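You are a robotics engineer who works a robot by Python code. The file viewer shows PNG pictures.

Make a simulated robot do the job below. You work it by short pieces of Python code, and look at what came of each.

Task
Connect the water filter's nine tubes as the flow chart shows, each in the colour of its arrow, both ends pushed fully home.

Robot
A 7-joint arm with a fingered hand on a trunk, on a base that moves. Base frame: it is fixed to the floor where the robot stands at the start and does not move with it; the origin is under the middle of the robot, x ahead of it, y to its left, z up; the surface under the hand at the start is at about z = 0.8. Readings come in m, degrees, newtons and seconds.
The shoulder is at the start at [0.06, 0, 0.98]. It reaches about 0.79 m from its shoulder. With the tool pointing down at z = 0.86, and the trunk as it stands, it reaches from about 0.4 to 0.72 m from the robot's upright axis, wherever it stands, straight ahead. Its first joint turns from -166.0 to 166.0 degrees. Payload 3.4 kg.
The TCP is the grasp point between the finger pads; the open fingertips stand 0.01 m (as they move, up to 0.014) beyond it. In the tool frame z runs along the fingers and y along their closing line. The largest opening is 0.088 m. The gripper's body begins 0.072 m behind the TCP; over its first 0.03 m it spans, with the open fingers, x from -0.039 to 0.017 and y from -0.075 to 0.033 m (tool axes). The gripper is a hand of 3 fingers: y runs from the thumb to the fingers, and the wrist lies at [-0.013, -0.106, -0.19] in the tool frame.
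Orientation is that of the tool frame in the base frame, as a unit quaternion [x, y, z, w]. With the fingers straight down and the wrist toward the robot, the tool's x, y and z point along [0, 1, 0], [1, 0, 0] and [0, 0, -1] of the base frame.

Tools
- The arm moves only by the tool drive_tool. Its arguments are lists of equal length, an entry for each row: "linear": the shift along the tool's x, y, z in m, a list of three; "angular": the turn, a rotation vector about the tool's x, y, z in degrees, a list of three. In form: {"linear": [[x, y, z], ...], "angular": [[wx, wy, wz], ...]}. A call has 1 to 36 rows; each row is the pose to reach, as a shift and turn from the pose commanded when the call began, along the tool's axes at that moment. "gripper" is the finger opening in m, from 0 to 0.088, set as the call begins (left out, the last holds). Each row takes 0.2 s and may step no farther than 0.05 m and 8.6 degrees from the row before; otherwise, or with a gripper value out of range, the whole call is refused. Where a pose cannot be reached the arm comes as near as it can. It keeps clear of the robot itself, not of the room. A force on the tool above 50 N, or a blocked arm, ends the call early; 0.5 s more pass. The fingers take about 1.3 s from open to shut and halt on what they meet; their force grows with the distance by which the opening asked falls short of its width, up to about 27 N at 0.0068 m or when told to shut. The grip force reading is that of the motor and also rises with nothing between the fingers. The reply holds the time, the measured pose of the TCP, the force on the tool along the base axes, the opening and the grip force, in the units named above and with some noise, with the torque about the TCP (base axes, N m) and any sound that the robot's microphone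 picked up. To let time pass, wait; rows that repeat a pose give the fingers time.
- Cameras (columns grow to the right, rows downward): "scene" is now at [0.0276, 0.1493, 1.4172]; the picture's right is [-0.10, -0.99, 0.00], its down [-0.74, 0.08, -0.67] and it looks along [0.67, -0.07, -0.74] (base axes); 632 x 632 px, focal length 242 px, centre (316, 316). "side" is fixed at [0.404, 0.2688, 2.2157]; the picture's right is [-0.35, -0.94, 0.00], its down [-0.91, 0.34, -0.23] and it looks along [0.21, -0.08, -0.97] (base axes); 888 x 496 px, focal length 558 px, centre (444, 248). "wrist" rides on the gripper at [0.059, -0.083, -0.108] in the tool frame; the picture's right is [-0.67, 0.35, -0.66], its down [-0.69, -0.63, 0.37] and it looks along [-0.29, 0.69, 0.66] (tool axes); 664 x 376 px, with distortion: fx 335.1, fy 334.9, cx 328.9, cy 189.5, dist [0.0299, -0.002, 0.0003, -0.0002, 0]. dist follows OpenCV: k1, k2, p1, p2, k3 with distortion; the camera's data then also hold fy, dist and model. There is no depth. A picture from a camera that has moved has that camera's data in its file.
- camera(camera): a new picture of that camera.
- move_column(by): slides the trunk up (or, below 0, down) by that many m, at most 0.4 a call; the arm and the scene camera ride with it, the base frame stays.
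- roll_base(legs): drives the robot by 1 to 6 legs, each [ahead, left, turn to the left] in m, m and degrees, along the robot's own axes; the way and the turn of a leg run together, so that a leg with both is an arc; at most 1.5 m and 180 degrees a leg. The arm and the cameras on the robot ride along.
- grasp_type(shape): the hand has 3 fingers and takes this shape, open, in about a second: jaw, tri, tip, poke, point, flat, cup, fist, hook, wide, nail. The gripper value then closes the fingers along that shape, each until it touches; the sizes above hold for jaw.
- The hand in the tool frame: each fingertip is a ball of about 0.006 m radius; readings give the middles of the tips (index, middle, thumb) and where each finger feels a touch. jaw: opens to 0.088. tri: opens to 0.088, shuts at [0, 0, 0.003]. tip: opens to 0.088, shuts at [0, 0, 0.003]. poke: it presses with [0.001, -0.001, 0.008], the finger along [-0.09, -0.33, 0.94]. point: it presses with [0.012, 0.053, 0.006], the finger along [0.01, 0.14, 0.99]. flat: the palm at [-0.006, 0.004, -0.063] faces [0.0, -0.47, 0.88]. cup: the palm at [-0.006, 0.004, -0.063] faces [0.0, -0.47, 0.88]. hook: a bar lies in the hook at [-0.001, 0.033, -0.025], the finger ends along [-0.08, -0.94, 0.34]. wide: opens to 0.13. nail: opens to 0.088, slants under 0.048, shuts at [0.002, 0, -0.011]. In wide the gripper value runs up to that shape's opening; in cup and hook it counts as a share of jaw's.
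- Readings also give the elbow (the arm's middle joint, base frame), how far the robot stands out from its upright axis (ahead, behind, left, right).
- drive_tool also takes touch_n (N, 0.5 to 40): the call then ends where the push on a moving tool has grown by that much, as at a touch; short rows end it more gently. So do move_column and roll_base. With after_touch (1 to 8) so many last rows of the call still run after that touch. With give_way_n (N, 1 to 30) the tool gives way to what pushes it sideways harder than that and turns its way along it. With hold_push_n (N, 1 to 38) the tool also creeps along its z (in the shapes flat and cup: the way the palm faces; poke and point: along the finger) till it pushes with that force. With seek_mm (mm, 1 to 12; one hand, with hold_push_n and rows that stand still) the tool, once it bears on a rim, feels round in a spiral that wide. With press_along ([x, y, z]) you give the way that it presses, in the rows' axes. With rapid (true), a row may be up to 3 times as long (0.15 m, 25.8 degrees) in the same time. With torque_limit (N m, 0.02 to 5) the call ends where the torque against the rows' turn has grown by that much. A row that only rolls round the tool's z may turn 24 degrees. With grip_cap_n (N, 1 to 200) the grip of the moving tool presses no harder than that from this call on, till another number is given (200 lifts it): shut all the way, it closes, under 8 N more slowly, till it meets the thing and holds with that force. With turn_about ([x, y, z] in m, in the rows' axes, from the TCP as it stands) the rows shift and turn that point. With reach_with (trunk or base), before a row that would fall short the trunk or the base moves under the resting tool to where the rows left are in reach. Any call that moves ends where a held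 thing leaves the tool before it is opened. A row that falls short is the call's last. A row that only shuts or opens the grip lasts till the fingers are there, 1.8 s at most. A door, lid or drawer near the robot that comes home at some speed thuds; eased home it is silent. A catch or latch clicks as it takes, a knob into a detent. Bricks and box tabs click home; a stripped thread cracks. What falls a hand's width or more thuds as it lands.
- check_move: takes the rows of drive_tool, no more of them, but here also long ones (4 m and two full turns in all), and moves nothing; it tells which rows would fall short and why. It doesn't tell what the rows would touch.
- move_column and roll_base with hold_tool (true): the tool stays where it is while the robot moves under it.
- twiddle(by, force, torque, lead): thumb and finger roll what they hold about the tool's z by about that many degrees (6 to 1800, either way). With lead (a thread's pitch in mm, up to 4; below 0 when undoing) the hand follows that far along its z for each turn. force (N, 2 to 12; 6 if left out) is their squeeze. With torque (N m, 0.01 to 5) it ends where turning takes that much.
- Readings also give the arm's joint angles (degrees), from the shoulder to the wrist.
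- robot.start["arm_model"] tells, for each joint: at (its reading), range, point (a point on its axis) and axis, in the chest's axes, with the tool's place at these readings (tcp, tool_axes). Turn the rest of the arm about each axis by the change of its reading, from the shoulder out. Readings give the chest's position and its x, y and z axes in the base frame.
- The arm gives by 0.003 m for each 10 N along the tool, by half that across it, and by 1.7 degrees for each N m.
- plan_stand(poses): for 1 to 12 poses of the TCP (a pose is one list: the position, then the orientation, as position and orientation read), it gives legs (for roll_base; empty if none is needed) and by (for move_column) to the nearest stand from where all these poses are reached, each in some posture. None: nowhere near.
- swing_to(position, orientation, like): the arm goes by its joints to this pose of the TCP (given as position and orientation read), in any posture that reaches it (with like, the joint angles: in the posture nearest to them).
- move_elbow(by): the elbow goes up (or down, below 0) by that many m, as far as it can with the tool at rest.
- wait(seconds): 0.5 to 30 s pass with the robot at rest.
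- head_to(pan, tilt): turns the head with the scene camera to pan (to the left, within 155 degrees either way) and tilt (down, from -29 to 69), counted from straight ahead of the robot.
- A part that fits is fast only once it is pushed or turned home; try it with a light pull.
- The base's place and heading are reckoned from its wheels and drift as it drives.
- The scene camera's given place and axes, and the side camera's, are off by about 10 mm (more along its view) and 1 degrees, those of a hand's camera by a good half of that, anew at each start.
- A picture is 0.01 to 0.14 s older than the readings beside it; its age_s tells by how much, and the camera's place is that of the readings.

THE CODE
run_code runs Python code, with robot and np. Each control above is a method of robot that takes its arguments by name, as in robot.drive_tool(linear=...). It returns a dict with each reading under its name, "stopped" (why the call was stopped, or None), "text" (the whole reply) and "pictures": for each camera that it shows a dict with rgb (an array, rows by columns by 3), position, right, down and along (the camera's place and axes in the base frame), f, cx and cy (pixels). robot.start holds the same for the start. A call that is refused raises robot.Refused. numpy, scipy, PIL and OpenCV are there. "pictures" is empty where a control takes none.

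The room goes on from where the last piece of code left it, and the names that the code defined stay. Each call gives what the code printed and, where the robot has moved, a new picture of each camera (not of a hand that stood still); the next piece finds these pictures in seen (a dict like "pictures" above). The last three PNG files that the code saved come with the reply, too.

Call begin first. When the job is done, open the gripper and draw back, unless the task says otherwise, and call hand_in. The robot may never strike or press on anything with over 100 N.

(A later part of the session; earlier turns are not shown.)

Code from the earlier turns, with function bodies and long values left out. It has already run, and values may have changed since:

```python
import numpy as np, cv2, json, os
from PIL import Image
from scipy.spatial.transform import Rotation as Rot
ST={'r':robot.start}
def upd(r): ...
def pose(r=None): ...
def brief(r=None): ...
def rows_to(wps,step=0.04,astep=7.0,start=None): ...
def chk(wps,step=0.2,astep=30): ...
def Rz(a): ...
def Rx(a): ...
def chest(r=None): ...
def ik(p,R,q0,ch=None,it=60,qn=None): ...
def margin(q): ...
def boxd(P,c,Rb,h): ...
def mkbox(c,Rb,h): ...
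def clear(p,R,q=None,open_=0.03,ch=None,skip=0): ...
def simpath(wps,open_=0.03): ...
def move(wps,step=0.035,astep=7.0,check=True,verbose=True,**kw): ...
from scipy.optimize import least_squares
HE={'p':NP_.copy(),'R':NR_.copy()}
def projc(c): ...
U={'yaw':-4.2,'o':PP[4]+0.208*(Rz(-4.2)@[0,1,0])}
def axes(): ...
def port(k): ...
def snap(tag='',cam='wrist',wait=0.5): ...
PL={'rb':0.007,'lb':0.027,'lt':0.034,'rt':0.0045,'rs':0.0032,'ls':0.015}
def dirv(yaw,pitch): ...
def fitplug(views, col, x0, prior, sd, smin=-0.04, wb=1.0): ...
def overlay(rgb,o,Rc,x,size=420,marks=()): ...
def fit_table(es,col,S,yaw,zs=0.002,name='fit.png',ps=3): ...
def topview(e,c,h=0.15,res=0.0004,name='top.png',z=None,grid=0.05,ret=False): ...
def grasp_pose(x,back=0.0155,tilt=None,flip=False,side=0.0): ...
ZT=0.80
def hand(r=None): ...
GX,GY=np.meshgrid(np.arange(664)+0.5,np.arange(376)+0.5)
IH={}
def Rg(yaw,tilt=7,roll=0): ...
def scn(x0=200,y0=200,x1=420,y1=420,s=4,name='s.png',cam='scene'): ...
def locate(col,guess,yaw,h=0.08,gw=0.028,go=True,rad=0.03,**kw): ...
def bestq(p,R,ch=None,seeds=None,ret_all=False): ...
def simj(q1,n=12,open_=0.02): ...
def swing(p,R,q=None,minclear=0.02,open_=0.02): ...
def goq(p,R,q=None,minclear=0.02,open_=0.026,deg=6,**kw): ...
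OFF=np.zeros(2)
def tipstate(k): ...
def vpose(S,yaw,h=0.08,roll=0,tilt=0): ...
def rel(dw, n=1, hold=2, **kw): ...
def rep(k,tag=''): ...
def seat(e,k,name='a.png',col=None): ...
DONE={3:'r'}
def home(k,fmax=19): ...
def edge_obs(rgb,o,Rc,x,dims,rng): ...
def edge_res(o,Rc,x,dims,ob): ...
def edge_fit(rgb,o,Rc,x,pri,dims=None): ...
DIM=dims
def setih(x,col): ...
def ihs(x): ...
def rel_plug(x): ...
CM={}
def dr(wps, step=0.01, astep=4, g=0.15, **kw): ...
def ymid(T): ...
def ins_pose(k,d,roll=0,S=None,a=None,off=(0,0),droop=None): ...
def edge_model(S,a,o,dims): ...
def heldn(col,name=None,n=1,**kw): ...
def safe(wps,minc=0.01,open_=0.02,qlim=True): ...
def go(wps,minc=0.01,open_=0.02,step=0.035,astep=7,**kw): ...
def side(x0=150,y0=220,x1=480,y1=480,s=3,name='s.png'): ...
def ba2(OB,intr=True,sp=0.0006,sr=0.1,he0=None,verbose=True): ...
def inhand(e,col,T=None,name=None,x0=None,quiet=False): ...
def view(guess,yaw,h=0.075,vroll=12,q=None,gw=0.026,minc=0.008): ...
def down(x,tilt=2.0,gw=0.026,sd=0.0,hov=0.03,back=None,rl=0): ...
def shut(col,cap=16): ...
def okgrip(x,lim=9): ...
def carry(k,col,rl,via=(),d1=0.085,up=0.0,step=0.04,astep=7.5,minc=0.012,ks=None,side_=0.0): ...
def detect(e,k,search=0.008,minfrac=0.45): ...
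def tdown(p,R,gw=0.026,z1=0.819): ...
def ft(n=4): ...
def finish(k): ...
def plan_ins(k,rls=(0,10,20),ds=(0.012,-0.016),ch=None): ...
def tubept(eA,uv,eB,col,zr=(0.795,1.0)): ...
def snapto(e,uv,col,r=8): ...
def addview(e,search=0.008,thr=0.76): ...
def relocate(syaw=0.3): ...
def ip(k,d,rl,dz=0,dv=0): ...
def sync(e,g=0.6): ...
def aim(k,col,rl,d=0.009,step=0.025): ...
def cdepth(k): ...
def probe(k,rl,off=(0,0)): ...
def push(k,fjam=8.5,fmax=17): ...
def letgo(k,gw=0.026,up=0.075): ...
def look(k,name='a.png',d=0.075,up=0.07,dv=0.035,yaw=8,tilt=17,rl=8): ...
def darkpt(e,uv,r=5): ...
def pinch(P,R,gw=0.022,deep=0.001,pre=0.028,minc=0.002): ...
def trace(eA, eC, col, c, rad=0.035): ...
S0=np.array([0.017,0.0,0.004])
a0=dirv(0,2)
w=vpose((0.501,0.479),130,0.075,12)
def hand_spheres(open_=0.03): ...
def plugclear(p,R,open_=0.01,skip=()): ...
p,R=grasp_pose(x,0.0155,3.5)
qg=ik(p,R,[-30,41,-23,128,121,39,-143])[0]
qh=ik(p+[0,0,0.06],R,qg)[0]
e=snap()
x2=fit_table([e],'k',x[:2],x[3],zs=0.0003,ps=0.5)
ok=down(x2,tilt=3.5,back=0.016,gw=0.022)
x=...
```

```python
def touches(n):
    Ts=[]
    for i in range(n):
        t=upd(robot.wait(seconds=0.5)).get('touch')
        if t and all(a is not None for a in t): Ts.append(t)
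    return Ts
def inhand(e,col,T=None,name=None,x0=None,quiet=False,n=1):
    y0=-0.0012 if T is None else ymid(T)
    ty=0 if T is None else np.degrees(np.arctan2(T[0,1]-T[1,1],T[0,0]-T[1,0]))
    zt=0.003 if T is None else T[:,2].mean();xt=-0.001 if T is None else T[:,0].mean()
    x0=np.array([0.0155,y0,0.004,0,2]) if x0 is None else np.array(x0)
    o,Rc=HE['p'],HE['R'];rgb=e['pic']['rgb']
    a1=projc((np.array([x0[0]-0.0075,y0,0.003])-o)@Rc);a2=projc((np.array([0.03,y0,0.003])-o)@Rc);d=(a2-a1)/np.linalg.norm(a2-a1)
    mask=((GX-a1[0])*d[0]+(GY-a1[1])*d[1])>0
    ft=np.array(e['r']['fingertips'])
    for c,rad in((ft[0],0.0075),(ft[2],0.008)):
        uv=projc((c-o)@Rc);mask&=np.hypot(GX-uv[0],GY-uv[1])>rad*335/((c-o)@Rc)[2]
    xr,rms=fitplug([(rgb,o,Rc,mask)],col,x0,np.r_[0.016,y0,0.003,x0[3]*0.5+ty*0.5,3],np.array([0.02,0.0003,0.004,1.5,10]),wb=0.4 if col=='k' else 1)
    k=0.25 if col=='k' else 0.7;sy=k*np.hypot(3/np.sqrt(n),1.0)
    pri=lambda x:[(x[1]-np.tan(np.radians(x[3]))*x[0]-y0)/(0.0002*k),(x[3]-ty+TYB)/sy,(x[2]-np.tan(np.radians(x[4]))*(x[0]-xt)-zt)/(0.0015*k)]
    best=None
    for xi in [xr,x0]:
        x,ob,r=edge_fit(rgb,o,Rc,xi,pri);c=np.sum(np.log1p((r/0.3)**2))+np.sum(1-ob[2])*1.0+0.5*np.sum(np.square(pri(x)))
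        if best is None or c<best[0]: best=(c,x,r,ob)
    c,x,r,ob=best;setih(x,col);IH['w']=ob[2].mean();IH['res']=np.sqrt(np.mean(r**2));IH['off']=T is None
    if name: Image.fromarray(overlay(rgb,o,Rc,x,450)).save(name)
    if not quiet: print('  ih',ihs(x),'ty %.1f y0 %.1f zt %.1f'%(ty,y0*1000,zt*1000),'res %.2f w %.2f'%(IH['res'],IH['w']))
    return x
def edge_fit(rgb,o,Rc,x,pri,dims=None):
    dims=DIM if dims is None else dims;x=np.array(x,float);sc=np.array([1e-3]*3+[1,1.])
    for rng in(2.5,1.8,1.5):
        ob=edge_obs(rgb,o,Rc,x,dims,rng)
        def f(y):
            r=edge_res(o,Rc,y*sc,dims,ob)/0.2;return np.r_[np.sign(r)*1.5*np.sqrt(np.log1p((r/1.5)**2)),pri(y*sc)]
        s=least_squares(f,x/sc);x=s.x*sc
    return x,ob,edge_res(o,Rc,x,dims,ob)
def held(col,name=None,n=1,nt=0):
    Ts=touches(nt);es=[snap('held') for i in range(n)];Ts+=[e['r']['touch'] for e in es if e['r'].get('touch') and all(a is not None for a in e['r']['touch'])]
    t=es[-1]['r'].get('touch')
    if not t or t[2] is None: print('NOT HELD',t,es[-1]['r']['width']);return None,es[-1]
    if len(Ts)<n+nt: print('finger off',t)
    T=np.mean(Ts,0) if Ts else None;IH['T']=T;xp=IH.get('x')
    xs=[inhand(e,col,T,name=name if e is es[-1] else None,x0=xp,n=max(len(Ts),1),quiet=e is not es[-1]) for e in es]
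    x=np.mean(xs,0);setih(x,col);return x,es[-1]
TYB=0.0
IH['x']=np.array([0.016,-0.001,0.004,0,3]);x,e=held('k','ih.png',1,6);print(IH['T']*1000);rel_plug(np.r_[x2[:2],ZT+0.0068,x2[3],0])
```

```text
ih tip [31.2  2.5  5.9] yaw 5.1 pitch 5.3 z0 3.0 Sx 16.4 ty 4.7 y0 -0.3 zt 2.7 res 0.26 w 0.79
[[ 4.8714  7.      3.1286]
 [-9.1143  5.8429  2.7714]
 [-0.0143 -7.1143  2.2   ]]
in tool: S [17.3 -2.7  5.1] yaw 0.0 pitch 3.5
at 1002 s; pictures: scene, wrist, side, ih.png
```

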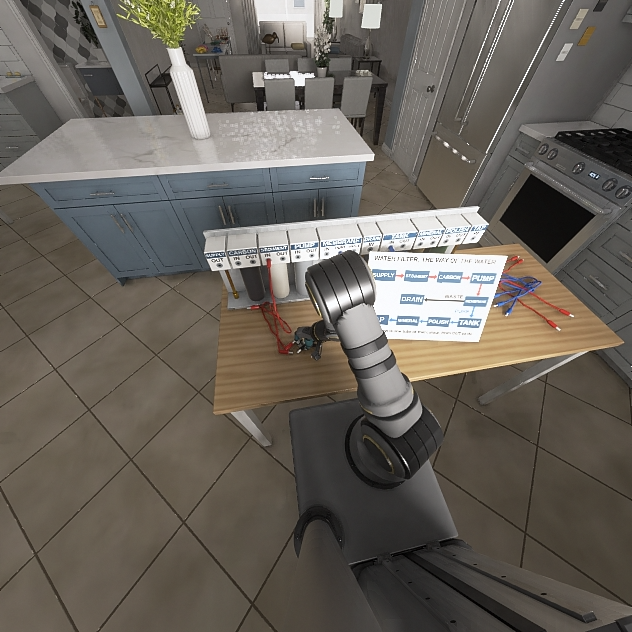

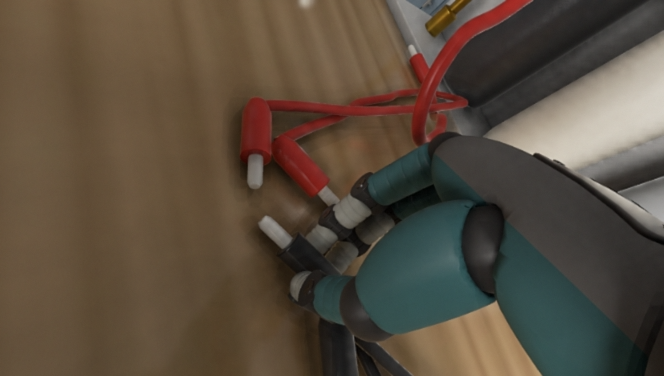

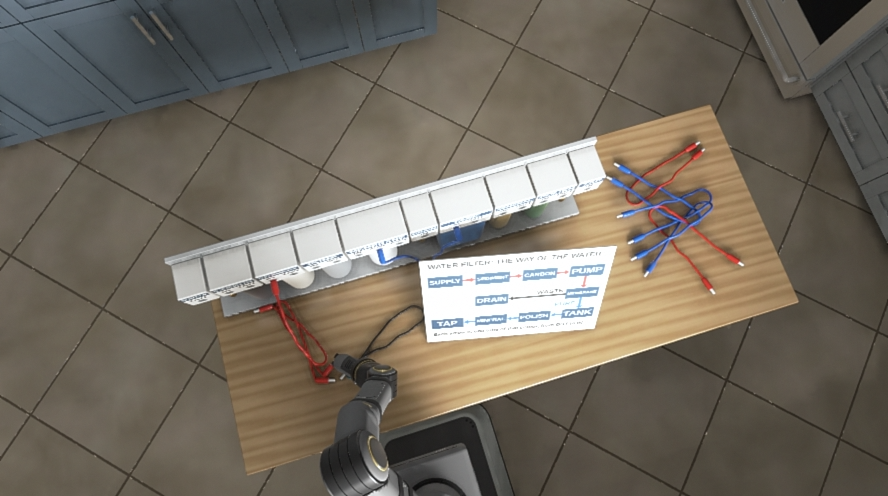

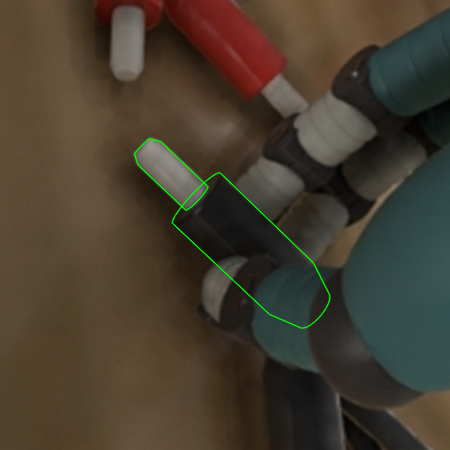

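```python
TYB=1.0
def fly(w,minc=0.008,step=0.042,astep=7.8):
    s=simpath(w,0.01);print(s);m=dict(s[0]);m.pop('table');assert min(m.values())>minc and s[1]<0.002 and s[0]['table']>0.002
    r=move(w,step=step,astep=astep,verbose=False);assert not r['stopped'],r['stopped']
    if r.get('heard'): print('heard',r['heard'])
    upd(robot.wait(seconds=0.7))
p,R=pose()
fly([(p+[0,0,0.035],R@Rx(4)),((0.535,0.42,0.94),Rg(85,5,15)),((0.60,0.33,1.055),Rg(25,5,5)),ip(9,0.035,-8,0.065,0.02),ip(9,0.008,-14,0.05,0.004)])
x,e=held('k','ih.png',1,2);hand();CM['c']=e['tp'];brief();scn(250,200,430,380,4)
```

```text
({'table': 0.0224, 'unit': 0.0268, 'chart': 0.02}, 0.0002, array([-47.,  70., -88.,  70.,  26.,  69.,  70.]), 17.5)
  ih tip [31.7  1.5  4.8] yaw 3.1 pitch 3.2 z0 3.1 Sx 16.7 ty 4.9 y0 -0.2 zt 2.7 res 0.44 w 0.90
w 0.0096 gf 16.4 tips [[0.0051, 0.0098, 0.0026], [-0.0091, 0.0102, 0.0025], [0.0002, -0.0109, 0.0018]] touch [[0.0054, 0.0076, 0.0036], [-0.0083, 0.0062, 0.0026], [0.0003, -0.0067, 0.0019]] stop None snd []
t 1009.5 p [0.6717 0.2542 1.0755] x [0.996 0.052 0.076] z [ 0.087 -0.244 -0.966] F [0.0, 0.4, -0.5] w 0.0096 gf 16.4 q [-47.7, 69.3, -87.3, 71.4, 24.5, 67.5, 70.0] stop None
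at 1009 s; pictures: scene, wrist, side, ih.png, s.png
```

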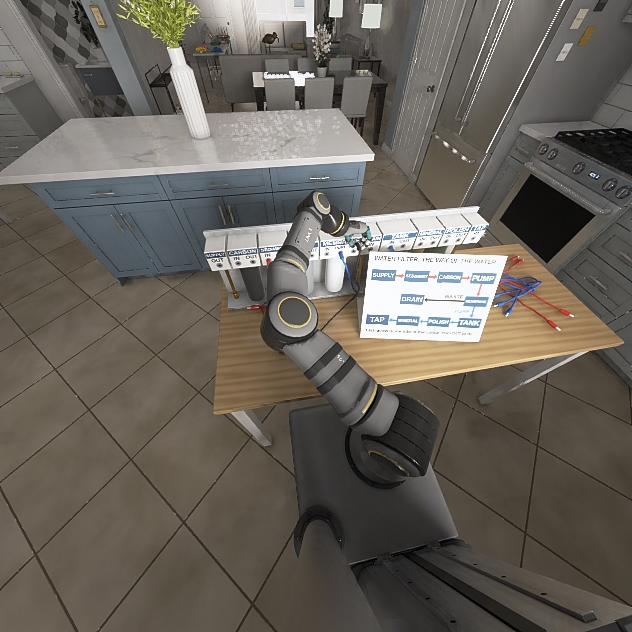

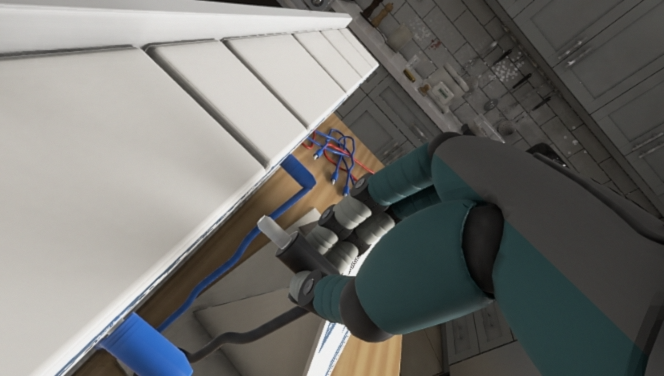

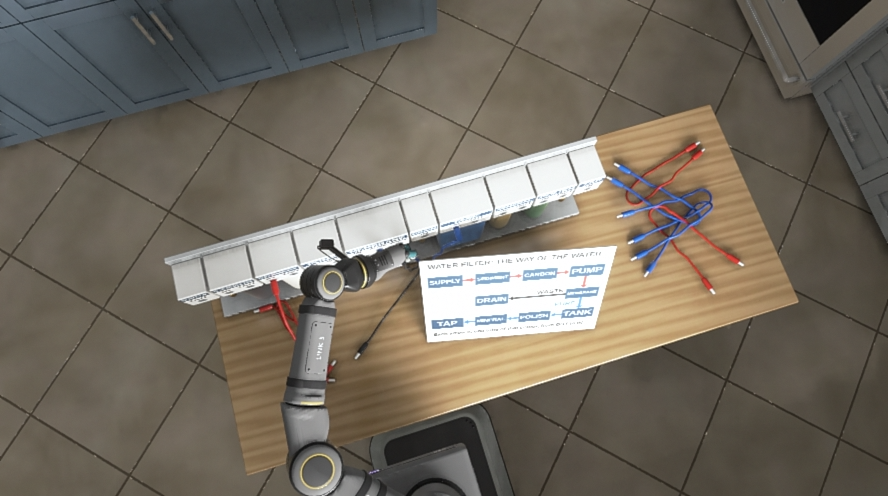

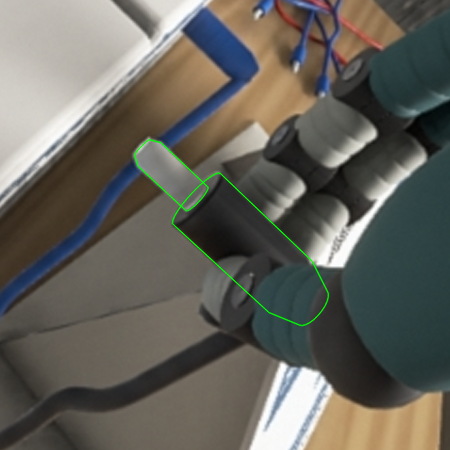

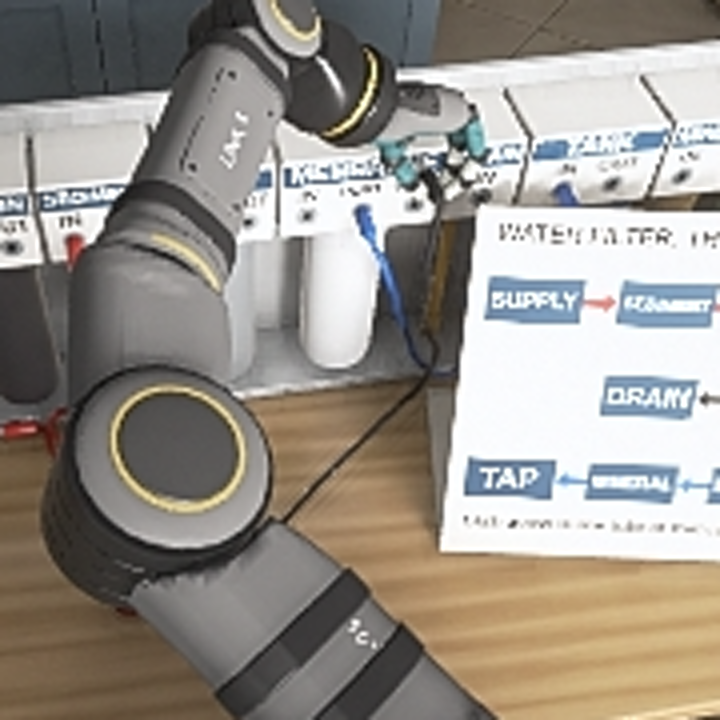

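```python
def aim(k,col,rl,d=0.009,step=0.025,nt=3):
    w=ins_pose(k,d,rl);s=simpath([w],0.010);assert s[1]<0.002 and s[0]['chart']>0.003 and s[0]['unit']>0.003,s
    r=dr(w,step=step,astep=6,g=0);assert not r['stopped']
    x,e=held(col,'ih.png',2,nt)
    if x is None: return None
    print('  sync',sync(e));c=clear(*ins_pose(k,-0.015,rl),open_=0.008);t=chk([ins_pose(k,-0.021,rl)]).split('\n')[0][:150];print('  clear at home',c,t)
    assert t.startswith('every row')
    return x
x=aim(9,'k',-14,0.0075,nt=5)
if okgrip(x): d=probe(9,-14);print(d)
```

```text
ih tip [32.3  1.6  5.7] yaw 3.1 pitch 4.1 z0 3.3 Sx 17.4 ty 5.3 y0 -0.1 zt 2.7 res 0.43 w 1.00
  sync [-2.1  0.7  1.3]
  clear at home {'table': 0.219, 'unit': 0.0042, 'chart': 0.0209} every row is in reach
felt tip [-0.3 -4.1  1. ] F [-1.7 -0.4 -0. ] gf 15.8 heard None tx [5.9, -8.2, 1.0] 
 on tip [ 0.1 -4.1  1.1] F [-4.4 -0.7 -0.1] gf 15.6 heard None tx [5.2, -8.1, -0.2] 
  depth 0.8 F -4.4
-0.9688733873916996
at 1018 s; pictures: scene, wrist, side, ih.png
```

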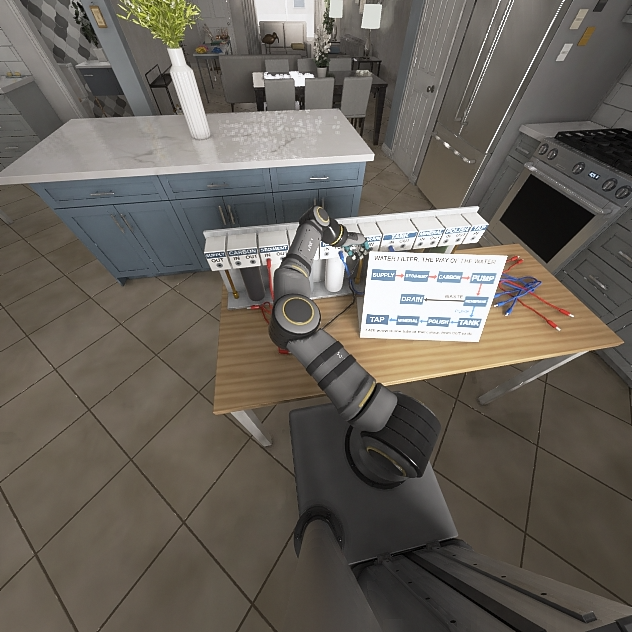

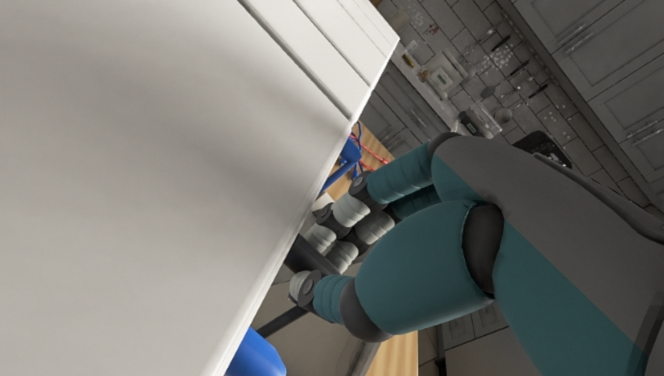

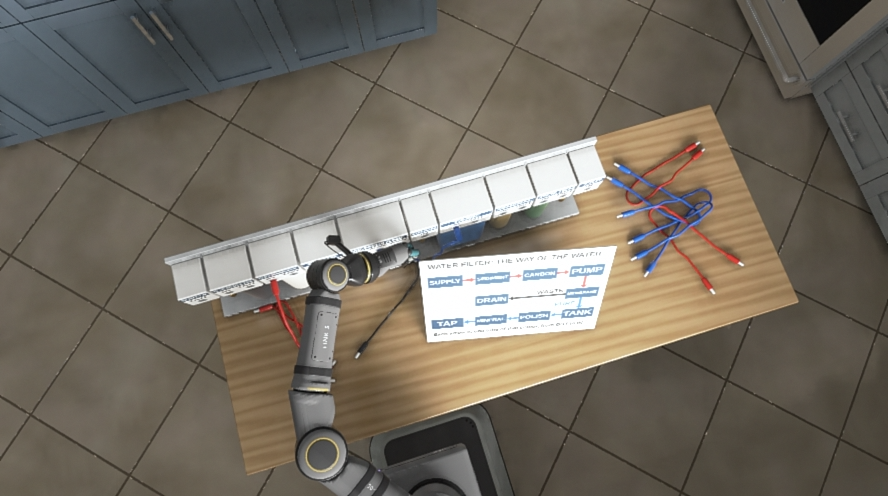

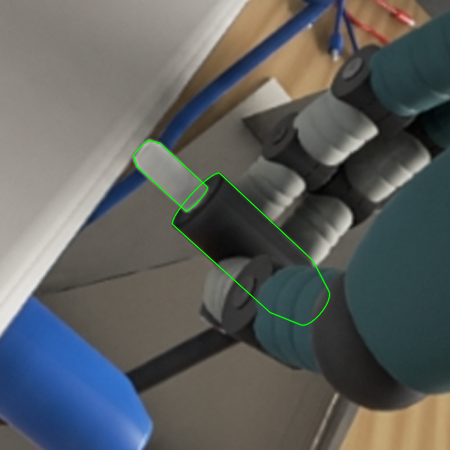

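```python
def tiperr(k):
    e=snap('tip');p,R=e['tp'];t=p+R@(IH['S']+IH['a']*PL['ls'])-port(k);N,V,Z=axes()
    return np.array([t@V,t@Z])-OFF,t@N
PAT=[(0,0),(0,0.0018),(-0.0018,0),(0.0018,0),(0,-0.0018),(0.0018,0.0018),(-0.0018,0.0018),(-0.0018,-0.0018),(0.0018,-0.0018)]
def seek(k,rl,off=(0,0),tries=4,j=0):
    off=np.array(off,float)
    for i in range(tries):
        d=probe(k,rl,off=off);er,dn=tiperr(k);print('  try',i,'off',(off*1000).round(1),'err',(er*1000).round(1),'depth %.1f / %.1f'%(d,dn*1000))
        if d>3.2 and dn>0.0028: return True,off
        dr(ins_pose(k,0.003,rl,off=off),step=0.004,g=0)
        t=ST['r'].get('touch')
        if not t or any(a is None for a in t): print('grip lost a finger');return False,off
        er=er-PAT[j]
        if np.linalg.norm(er)>0.0011: off=off-0.85*er
        else: j+=1;off=off+np.array(PAT[j])-np.array(PAT[j-1])-0.5*er
    return False,off
er,dn=tiperr(9);print(er,dn)
dr(ins_pose(9,0.003,-14),step=0.004,g=0)
ok,off=seek(9,-14,-0.85*er,3)
```

```text
[-0.0019 -0.0009] 0.0021223893244912344
felt tip [ 0.8 -0.7  1.6] F [-0.2  0.1  0.3] gf 17.1 heard None tx [5.1, -9.5, 1.0] 
 on tip [ 1.9 -1.2  2.8] F [ 0.1 -0.5 -0.2] gf 15.7 heard None tx [6.5, -9.0, 0.9] 
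 on tip [2.2 0.2 2.6] F [-0.7  0.2 -0.2] gf 15.7 heard None tx [5.2, -9.2, 0.6] 
 on tip [ 3.2 -1.2  2.8] F [-1.9 -0.4  0.2] gf 16.3 heard None tx [5.3, -9.9, 0.9] 
 on tip [ 4.2 -0.5  2.7] F [-2.  -0.4  0. ] gf 15.8 heard None tx [5.6, -9.0, 0.0] 
  depth 5.7 F -2.0
  try 0 off [1.6 0.8] err [-0.5  0.5] depth 4.9 / 3.9
at 1030 s; pictures: scene, wrist, side
```

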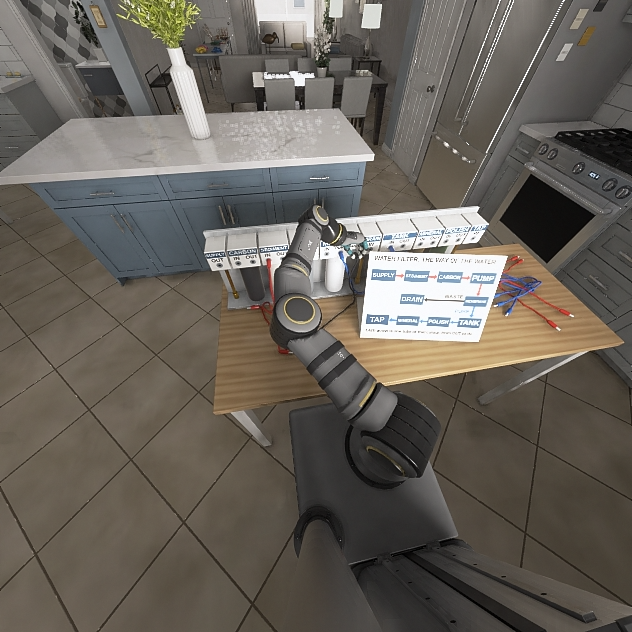

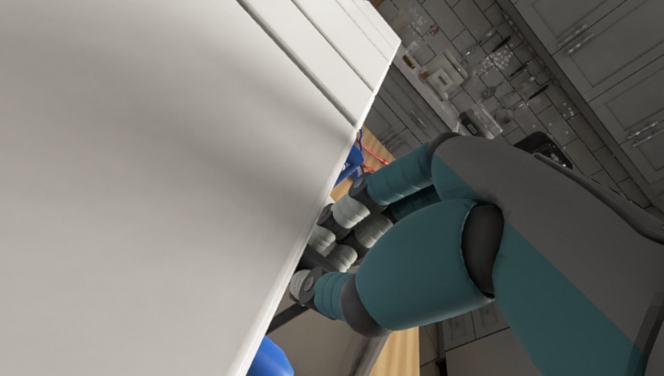

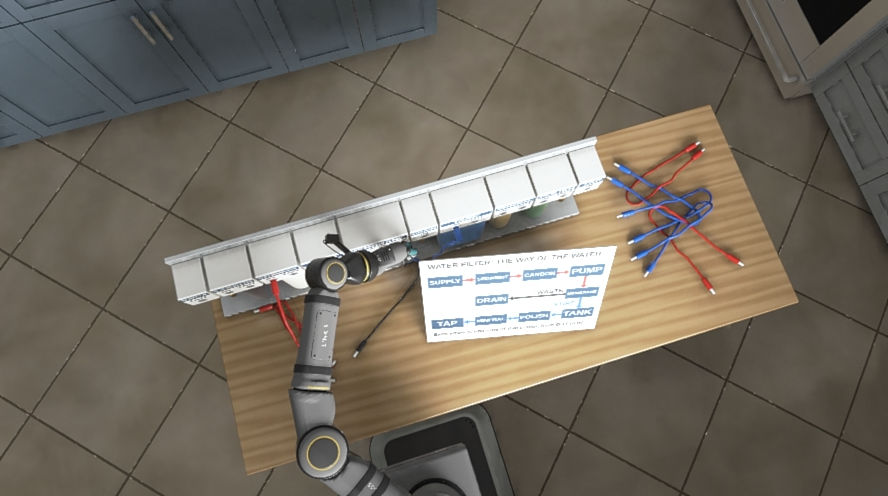

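```python
s=push(9);print(s)
if s=='snap':
    ok=finish(9);print(ok)
```

```text
tip [ 5.2 -0.3  3.3] F [-3.8 -0.8  0.6] gf 16.1 heard None tx [5.6, -9.0, 0.0] 
 tip [ 5.6 -0.5  1.4] F [-4.  -0.3  0.2] gf 16.2 heard None tx [5.5, -9.1, 0.5] 
 tip [ 6.7 -2.2  2.6] F [-7.3  0.4  0.4] gf 16.1 heard None tx [5.3, -8.9, -1.7] 
 tip [ 5.7 -2.5  3.4] F [-9.9 -1.1  0.6] gf 16.3 heard None tx [5.9, -9.3, -1.2] 
jam
at 1034 s; pictures: scene, wrist, side
```

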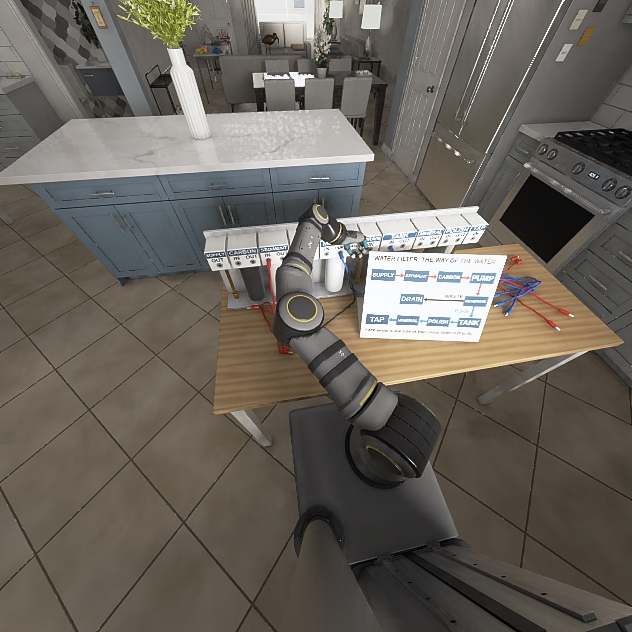

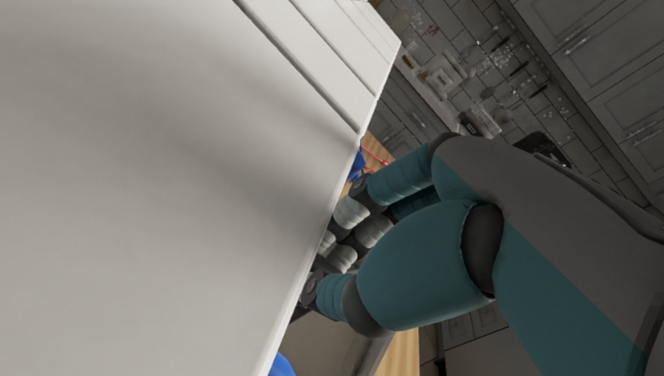

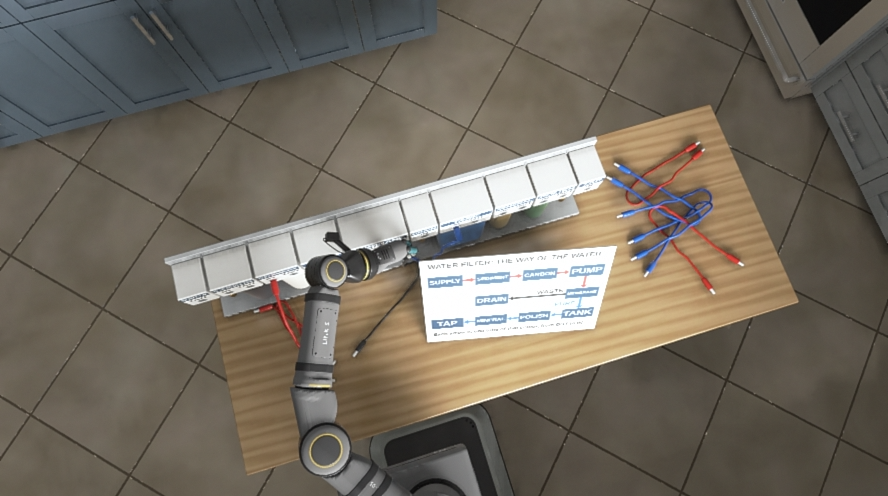

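```python
def moment(k,n=8):
    F=[];T=[];Ts=[]
    for i in range(n):
        r=upd(robot.wait(seconds=0.5));F.append(r['mean force']);T.append(r['ft_torque'])
        if r.get('touch') and all(a is not None for a in r['touch']): Ts.append(r['touch'])
    F=np.mean(F,0);T=np.mean(T,0);p,R=pose();t=R@(IH['S']+IH['a']*(PL['ls']-0.003));A=np.array(axes());Tt=np.mean(Ts,0)
    ty=np.degrees(np.arctan2(Tt[0,1]-Tt[1,1],Tt[0,0]-Tt[1,0]))
    print('F',(A@F).round(2),'M at stem',(A@(T-np.cross(t,F))*1000).round(0),'ty %.1f y0 %.1f'%(ty,ymid(Tt)*1000),'tz',(Tt[:,2]*1000).round(1),'ang',tipstate(k)[1].round(1))
print((IH['T']*1000).round(1));moment(9,12)
```

```text
[[ 5.3  7.1  3.1]
 [-8.2  5.8  3.2]
 [ 0.5 -6.9  2. ]]
F [-6.5   0.77  0.17] M at stem [  5.  -6. -28.] ty -0.3 y0 0.0 tz [3.9 3.1 3.1] ang [ 0.  -0.3]
at 1043 s; pictures: scene, wrist, side
```

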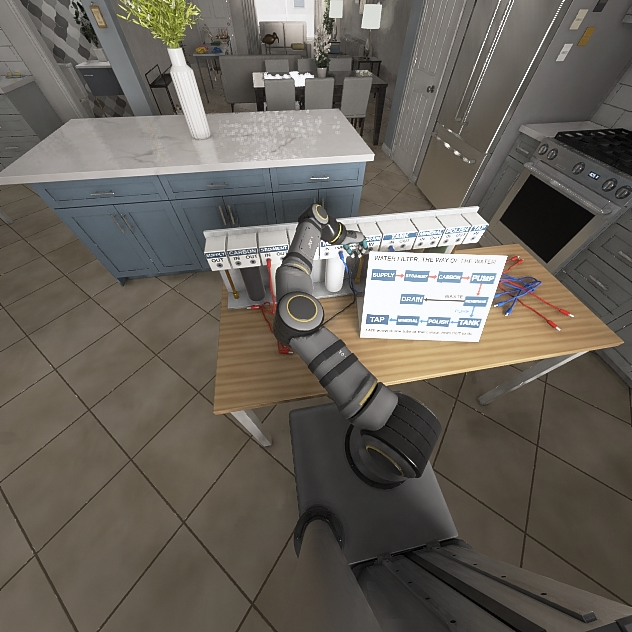

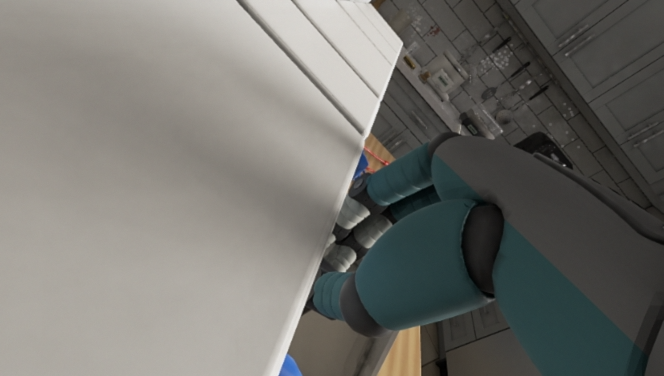

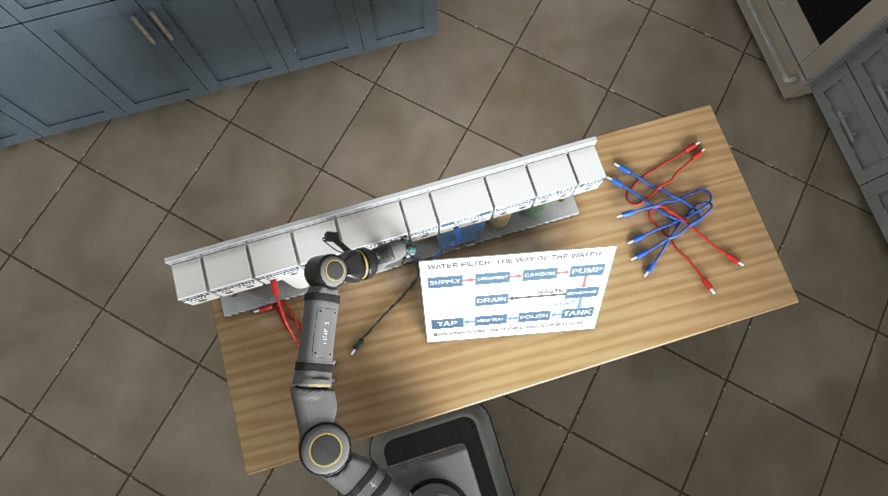

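```python
rep(9);N,V,Z=axes();rel(V*0.0013,1,3);rep(9);moment(9,4)
s=push(9,fjam=10);print(s)
if s=='snap':
    ok=finish(9);print(ok)
```

```text
tip [9.3 0.4 2.5] F [-6.1  1.   0.4] gf 15.7 heard None tx [5.4, -8.8, 0.3] 
 tip [ 9.  -0.1  3.1] F [-5.   0.  -0.4] gf 16.4 heard None tx [5.6, -8.9, 0.9] 
F [-6.07  0.27 -0.2 ] M at stem [-21. -30. -24.] ty 1.3 y0 0.7 tz [4. 3. 3.] ang [ 0.  -0.3]
 tip [ 9.  -1.1  2.3] F [-7.2  0.  -0.1] gf 16.0 heard None tx [6.7, -8.8, -0.3] 
 tip [9.3 0.2 2.5] F [-10.2   0.2  -0.7] gf 15.5 heard None tx [6.6, -9.6, 0.3] 
 tip [9.8 0.5 2.3] F [-12.5  -0.1   0.1] gf 16.5 heard None tx [6.2, -9.1, -0.6] 
 tip [11.1  0.1  2.2] F [-14.1   0.3   0.2] gf 15.8 heard None tx [6.2, -8.5, -0.9] 
 tip [12.9  0.2  2.1] F [-14.    0.8   0.4] gf 16.4 heard None tx [6.6, -8.4, -1.3] 
 tip [13.4  0.7  2.3] F [-15.4   0.4  -0.2] gf 16.5 heard None tx [5.9, -9.3, -0.8] 
 tip [18.4  0.6  2. ] F [-12.2   1.7  -0.1] gf 15.7 heard snap tx [5.8, -9.7, 0.2] 
snap
more tip [18.5  0.7  2. ] F [-12.2   1.   -1.1] gf 15.8 heard None tx [5.4, -9.1, 0.1] 
pull tip [13.8  1.8  2.5] F [3.4 1.3 0.9] gf 15.9 heard None tx [6.2, -8.2, 2.1] 
True
at 1062 s; pictures: scene, wrist, side
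```

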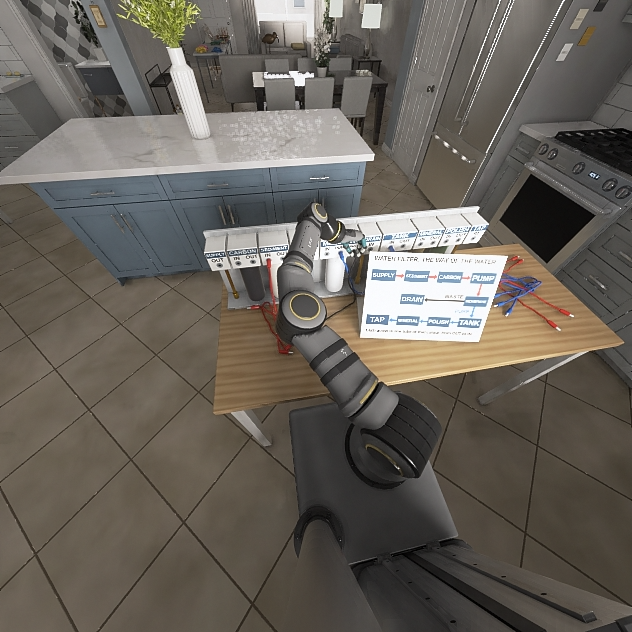

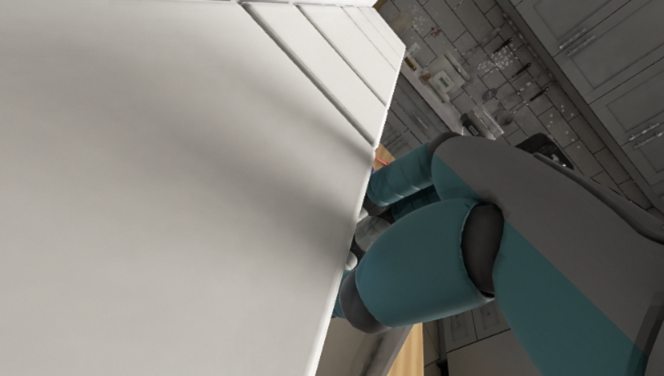

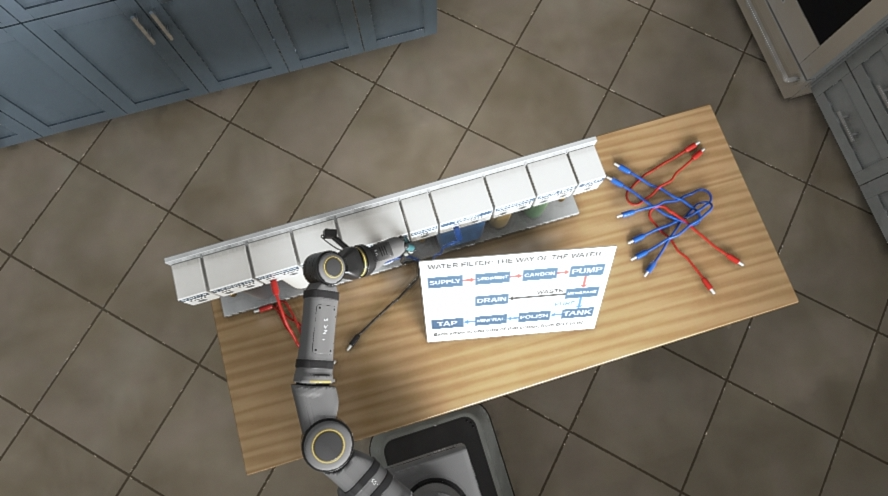

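```python
DONE[9]='k'
def setoff(rl): OFF[:]=[-0.0020*np.sin(np.radians(rl))-0.0001,0.0020*np.cos(np.radians(rl))]
letgo(9,gw=0.023)
N,V,Z=axes();w=(port(9)-N*0.085+Z*0.085+V*0.045,Rg(U['yaw']+8,17,8));q=bestq(*w);print(q,simj(q,20,0.024)[0])
goq(*w,q,minclear=0.012,verbose=False);brief();e=snap('insp',wait=0.8);seat(e,9);print(addview(e));side(300,220,480,400,5)
```

```text
[-17.8272  14.6752 -16.6625  91.956  -27.7925  59.0916 102.7851] {'table': 0.2502, 'unit': 0.0319, 'chart': -0.0094}
Traceback (most recent call last):
  File "code176", line 5, in <module>
    goq(*w,q,minclear=0.012,verbose=False);brief();e=snap('insp',wait=0.8);seat(e,9);print(addview(e));side(300,220,480,400,5)
    ~~~^^^^^^^^^^^^^^^^^^^^^^^^^^^^^^^^^^^
  File "code45", line 5, in goq
    m,_,_=simj(q,20,open_);assert min(m.values())>minclear,m
                                  ^^^^^^^^^^^^^^^^^^^^^^^^
AssertionError: {'table': 0.2502, 'unit': 0.0318, 'chart': -0.0095}
at 1067 s; pictures: scene, wrist, side
```

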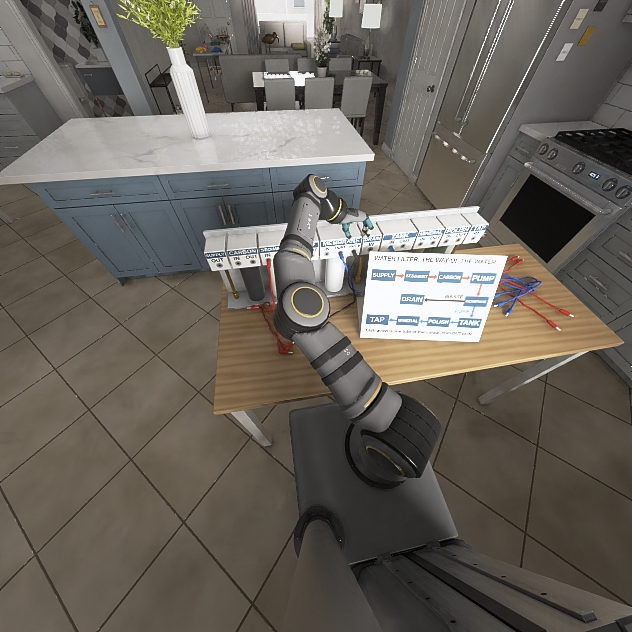

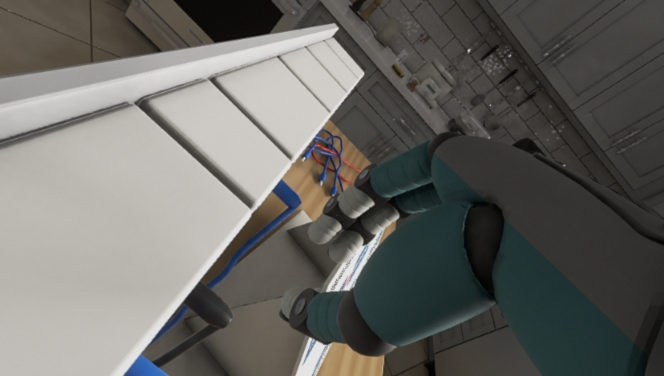

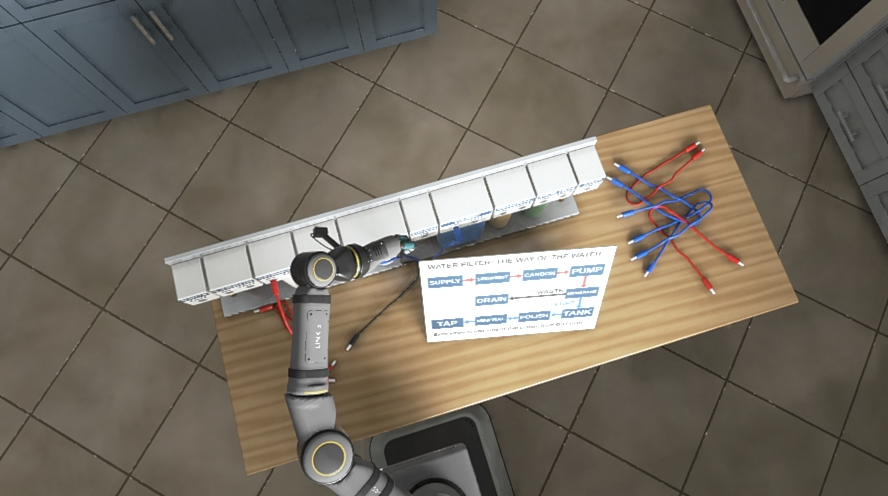

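```python
def go(wps,minc=0.01,open_=0.02,step=0.035,astep=7,qlim=True,**kw):
    safe(wps,minc,open_,qlim);r=move(wps,step=step,astep=astep,verbose=False,**kw);assert not r['stopped'],r['stopped'];return r
go(w,minc=0.012,qlim=False);e=snap('insp',wait=0.8);seat(e,9);print(addview(e))
go(((0.55,0.40,1.05),Rg(60,5,15)),qlim=False);brief()
w=vpose((0.52,0.455),140,0.10,10);qs=bestq(*w,ret_all=True);print(qs[:2]);swing(*w,qs[0][1]);e=snap();topview(e,(0.53,0.44),0.1,0.0003)
```

```text
[7, 10]
t 1071.3 p [0.5526 0.3998 1.0511] x [0.519 0.85  0.092] z [-0.171  0.208 -0.963] F [-0.4, -0.1, 0.1] w 0.0248 gf 0.1 q [-86.6, 24.9, -90.1, 113.4, 25.8, 46.3, 16.2] stop None
[(1.133667847761277, array([ 20.0171,  23.2837,  21.6303, 118.7887,  30.9926,  26.404 , -80.4966])), (1.1355842317202378, array([ 20.2034,  23.3125,  21.8342, 118.7904,  30.8288,  26.3686, -80.3727]))]
t 1074.6 p [0.54   0.4096 0.9127] x [-0.766  0.643 -0.002] z [-0.111 -0.136 -0.985] F [0.4, 0.1, -0.9] w 0.0248 gf 0.1 q [18.7, 23.1, 20.4, 118.6, 31.5, 26.6, -80.7] stop None
at 1075 s; pictures: scene, wrist, side, a.png, top.png
```

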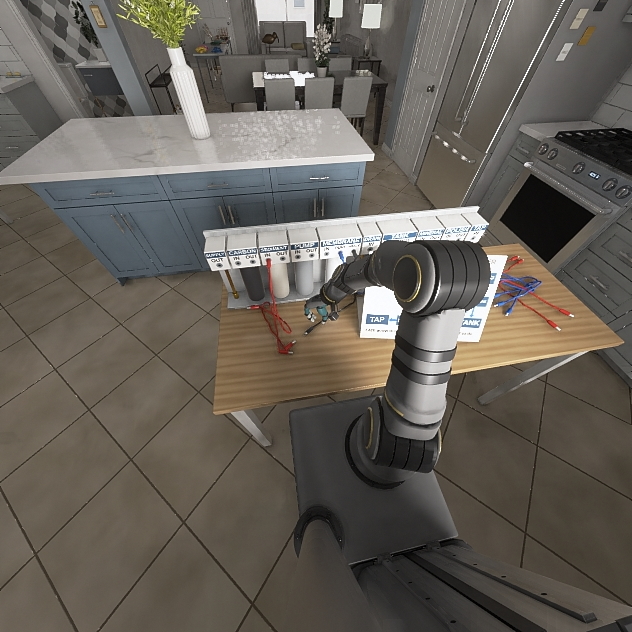

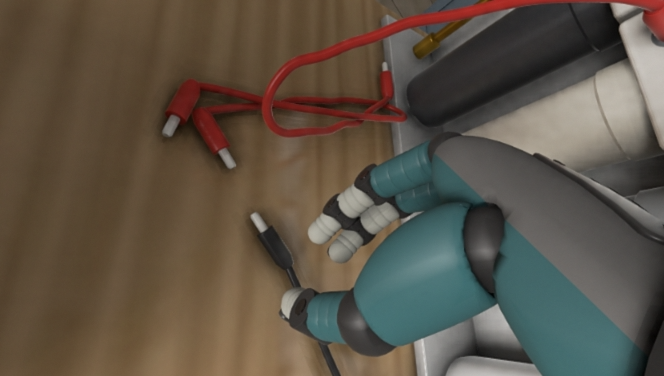

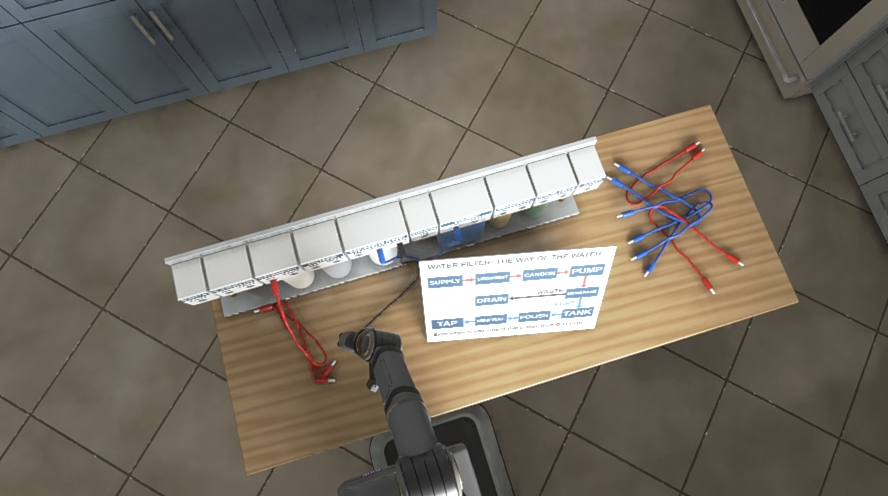

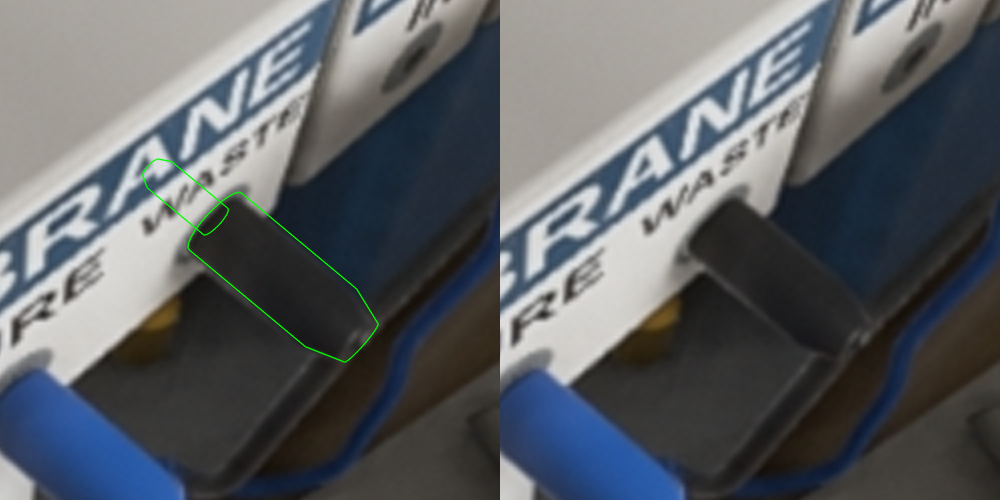

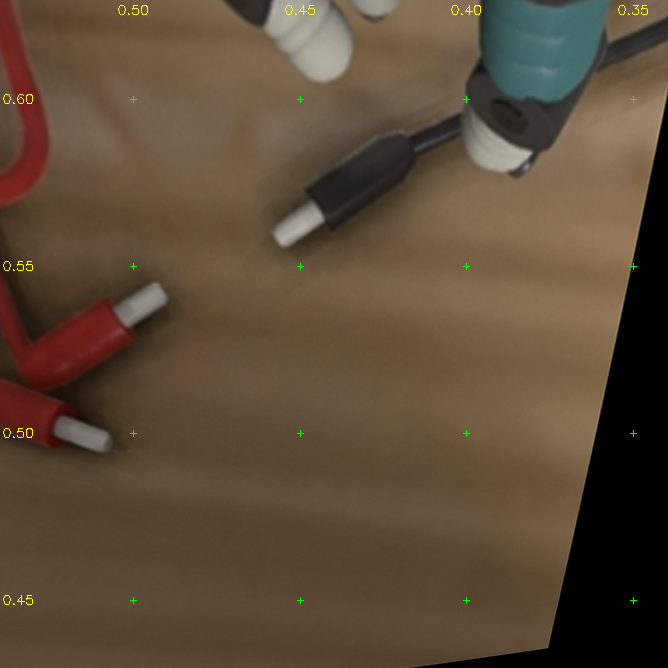

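```python
def follow(q,p0,R0,wps,ch=None):
    lin,ang=rows_to(wps,0.025,5,start=(p0,R0));qs=[q];em=0
    for l,a in zip(lin,ang):
        q,e=ik(p0+R0@l,R0@Rot.from_rotvec(np.radians(a)).as_matrix(),q,ch);qs.append(q);em=max(em,e)
    qs=np.array(qs);return qs,em
def families(p,R,wps,n=14,ch=None):
    out=[];cp,cR=ch or chest();d=cR.T@(np.array(p)-cp);az=-np.degrees(np.arctan2(d[1],d[0]-0.06))
    for s in(-45,-20,0,20,45):
        for q5,q7 in((0,0),(-60,100),(60,-100),(-130,130),(130,-130)):
            q,e=ik(p,R,[az+0.7*s,40,s,110,q5,30,q7],ch,it=40)
            if e>1e-3 or q[5]<8 or margin(q)<8 or any(np.abs(q-o[1]).max()<15 for o in out): continue
            qs,em=follow(q,np.array(p),R,wps,ch)
            c=np.abs(np.diff(qs,axis=0)).max()*0.15+abs(qs[-1][2])/25+4*max(0,1-qs[:,5].min()/25)+(50 if em>0.002 else 0)+3*max(0,1-min(margin(a) for a in qs)/20)+abs(q[2])/50
            out.append((c,q,qs))
    out.sort(key=lambda t:t[0])
    for c,q,qs in out[:4]: print('%.1f'%c,q.round(0),'->',qs[-1].round(0),'minq6 %.0f step %.0f'%(qs[:,5].min(),np.abs(np.diff(qs,axis=0)).max()))
    return [o[1] for o in out]
x=locate('k',(0.567,0.444),122,go=False,rad=0.012,zs=0.0003,ps=0.5)
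p,R=grasp_pose(x,0.016,3.5);setih(np.r_[S0,0,3],'k');setoff(12)
def wps10(p,R): return [(p+[0,0,0.035],R@Rx(4)),((0.58,0.40,0.95),Rg(75,5,15)),((0.635,0.33,1.085),Rg(20,5,12)),ip(9,0.002,12,0.08),ip(10,0.0,14,0.078)]
qs=families(p,R,wps10(p,R))
```

```text
found [  1.8326   0.5665   0.4435 126.    ]
plug [  0.5661   0.4442   0.8069 124.7639   0.2276] rms 0.158
5.3 [ -19.   45.  -20.  115.  110.   36. -131.] -> [-13.  61. -77.  40.  42.  90.  62.] minq6 23 step 11
5.6 [ -33.   50.  -35.  115.  114.   45. -125.] -> [-13.  64. -83.  40.  49.  92.  60.] minq6 31 step 11
5.9 [  -3.   43.   -3.  115.  107.   26. -137.] -> [-12.  59. -70.  40.  36.  89.  63.] minq6 18 step 13
7.6 [  13.   44.   14.  115.  106.   17. -144.] -> [-11.  57. -66.  40.  32.  88.  65.] minq6 14 step 19
at 1076 s; pictures: scene, wrist, side, fit.png
```

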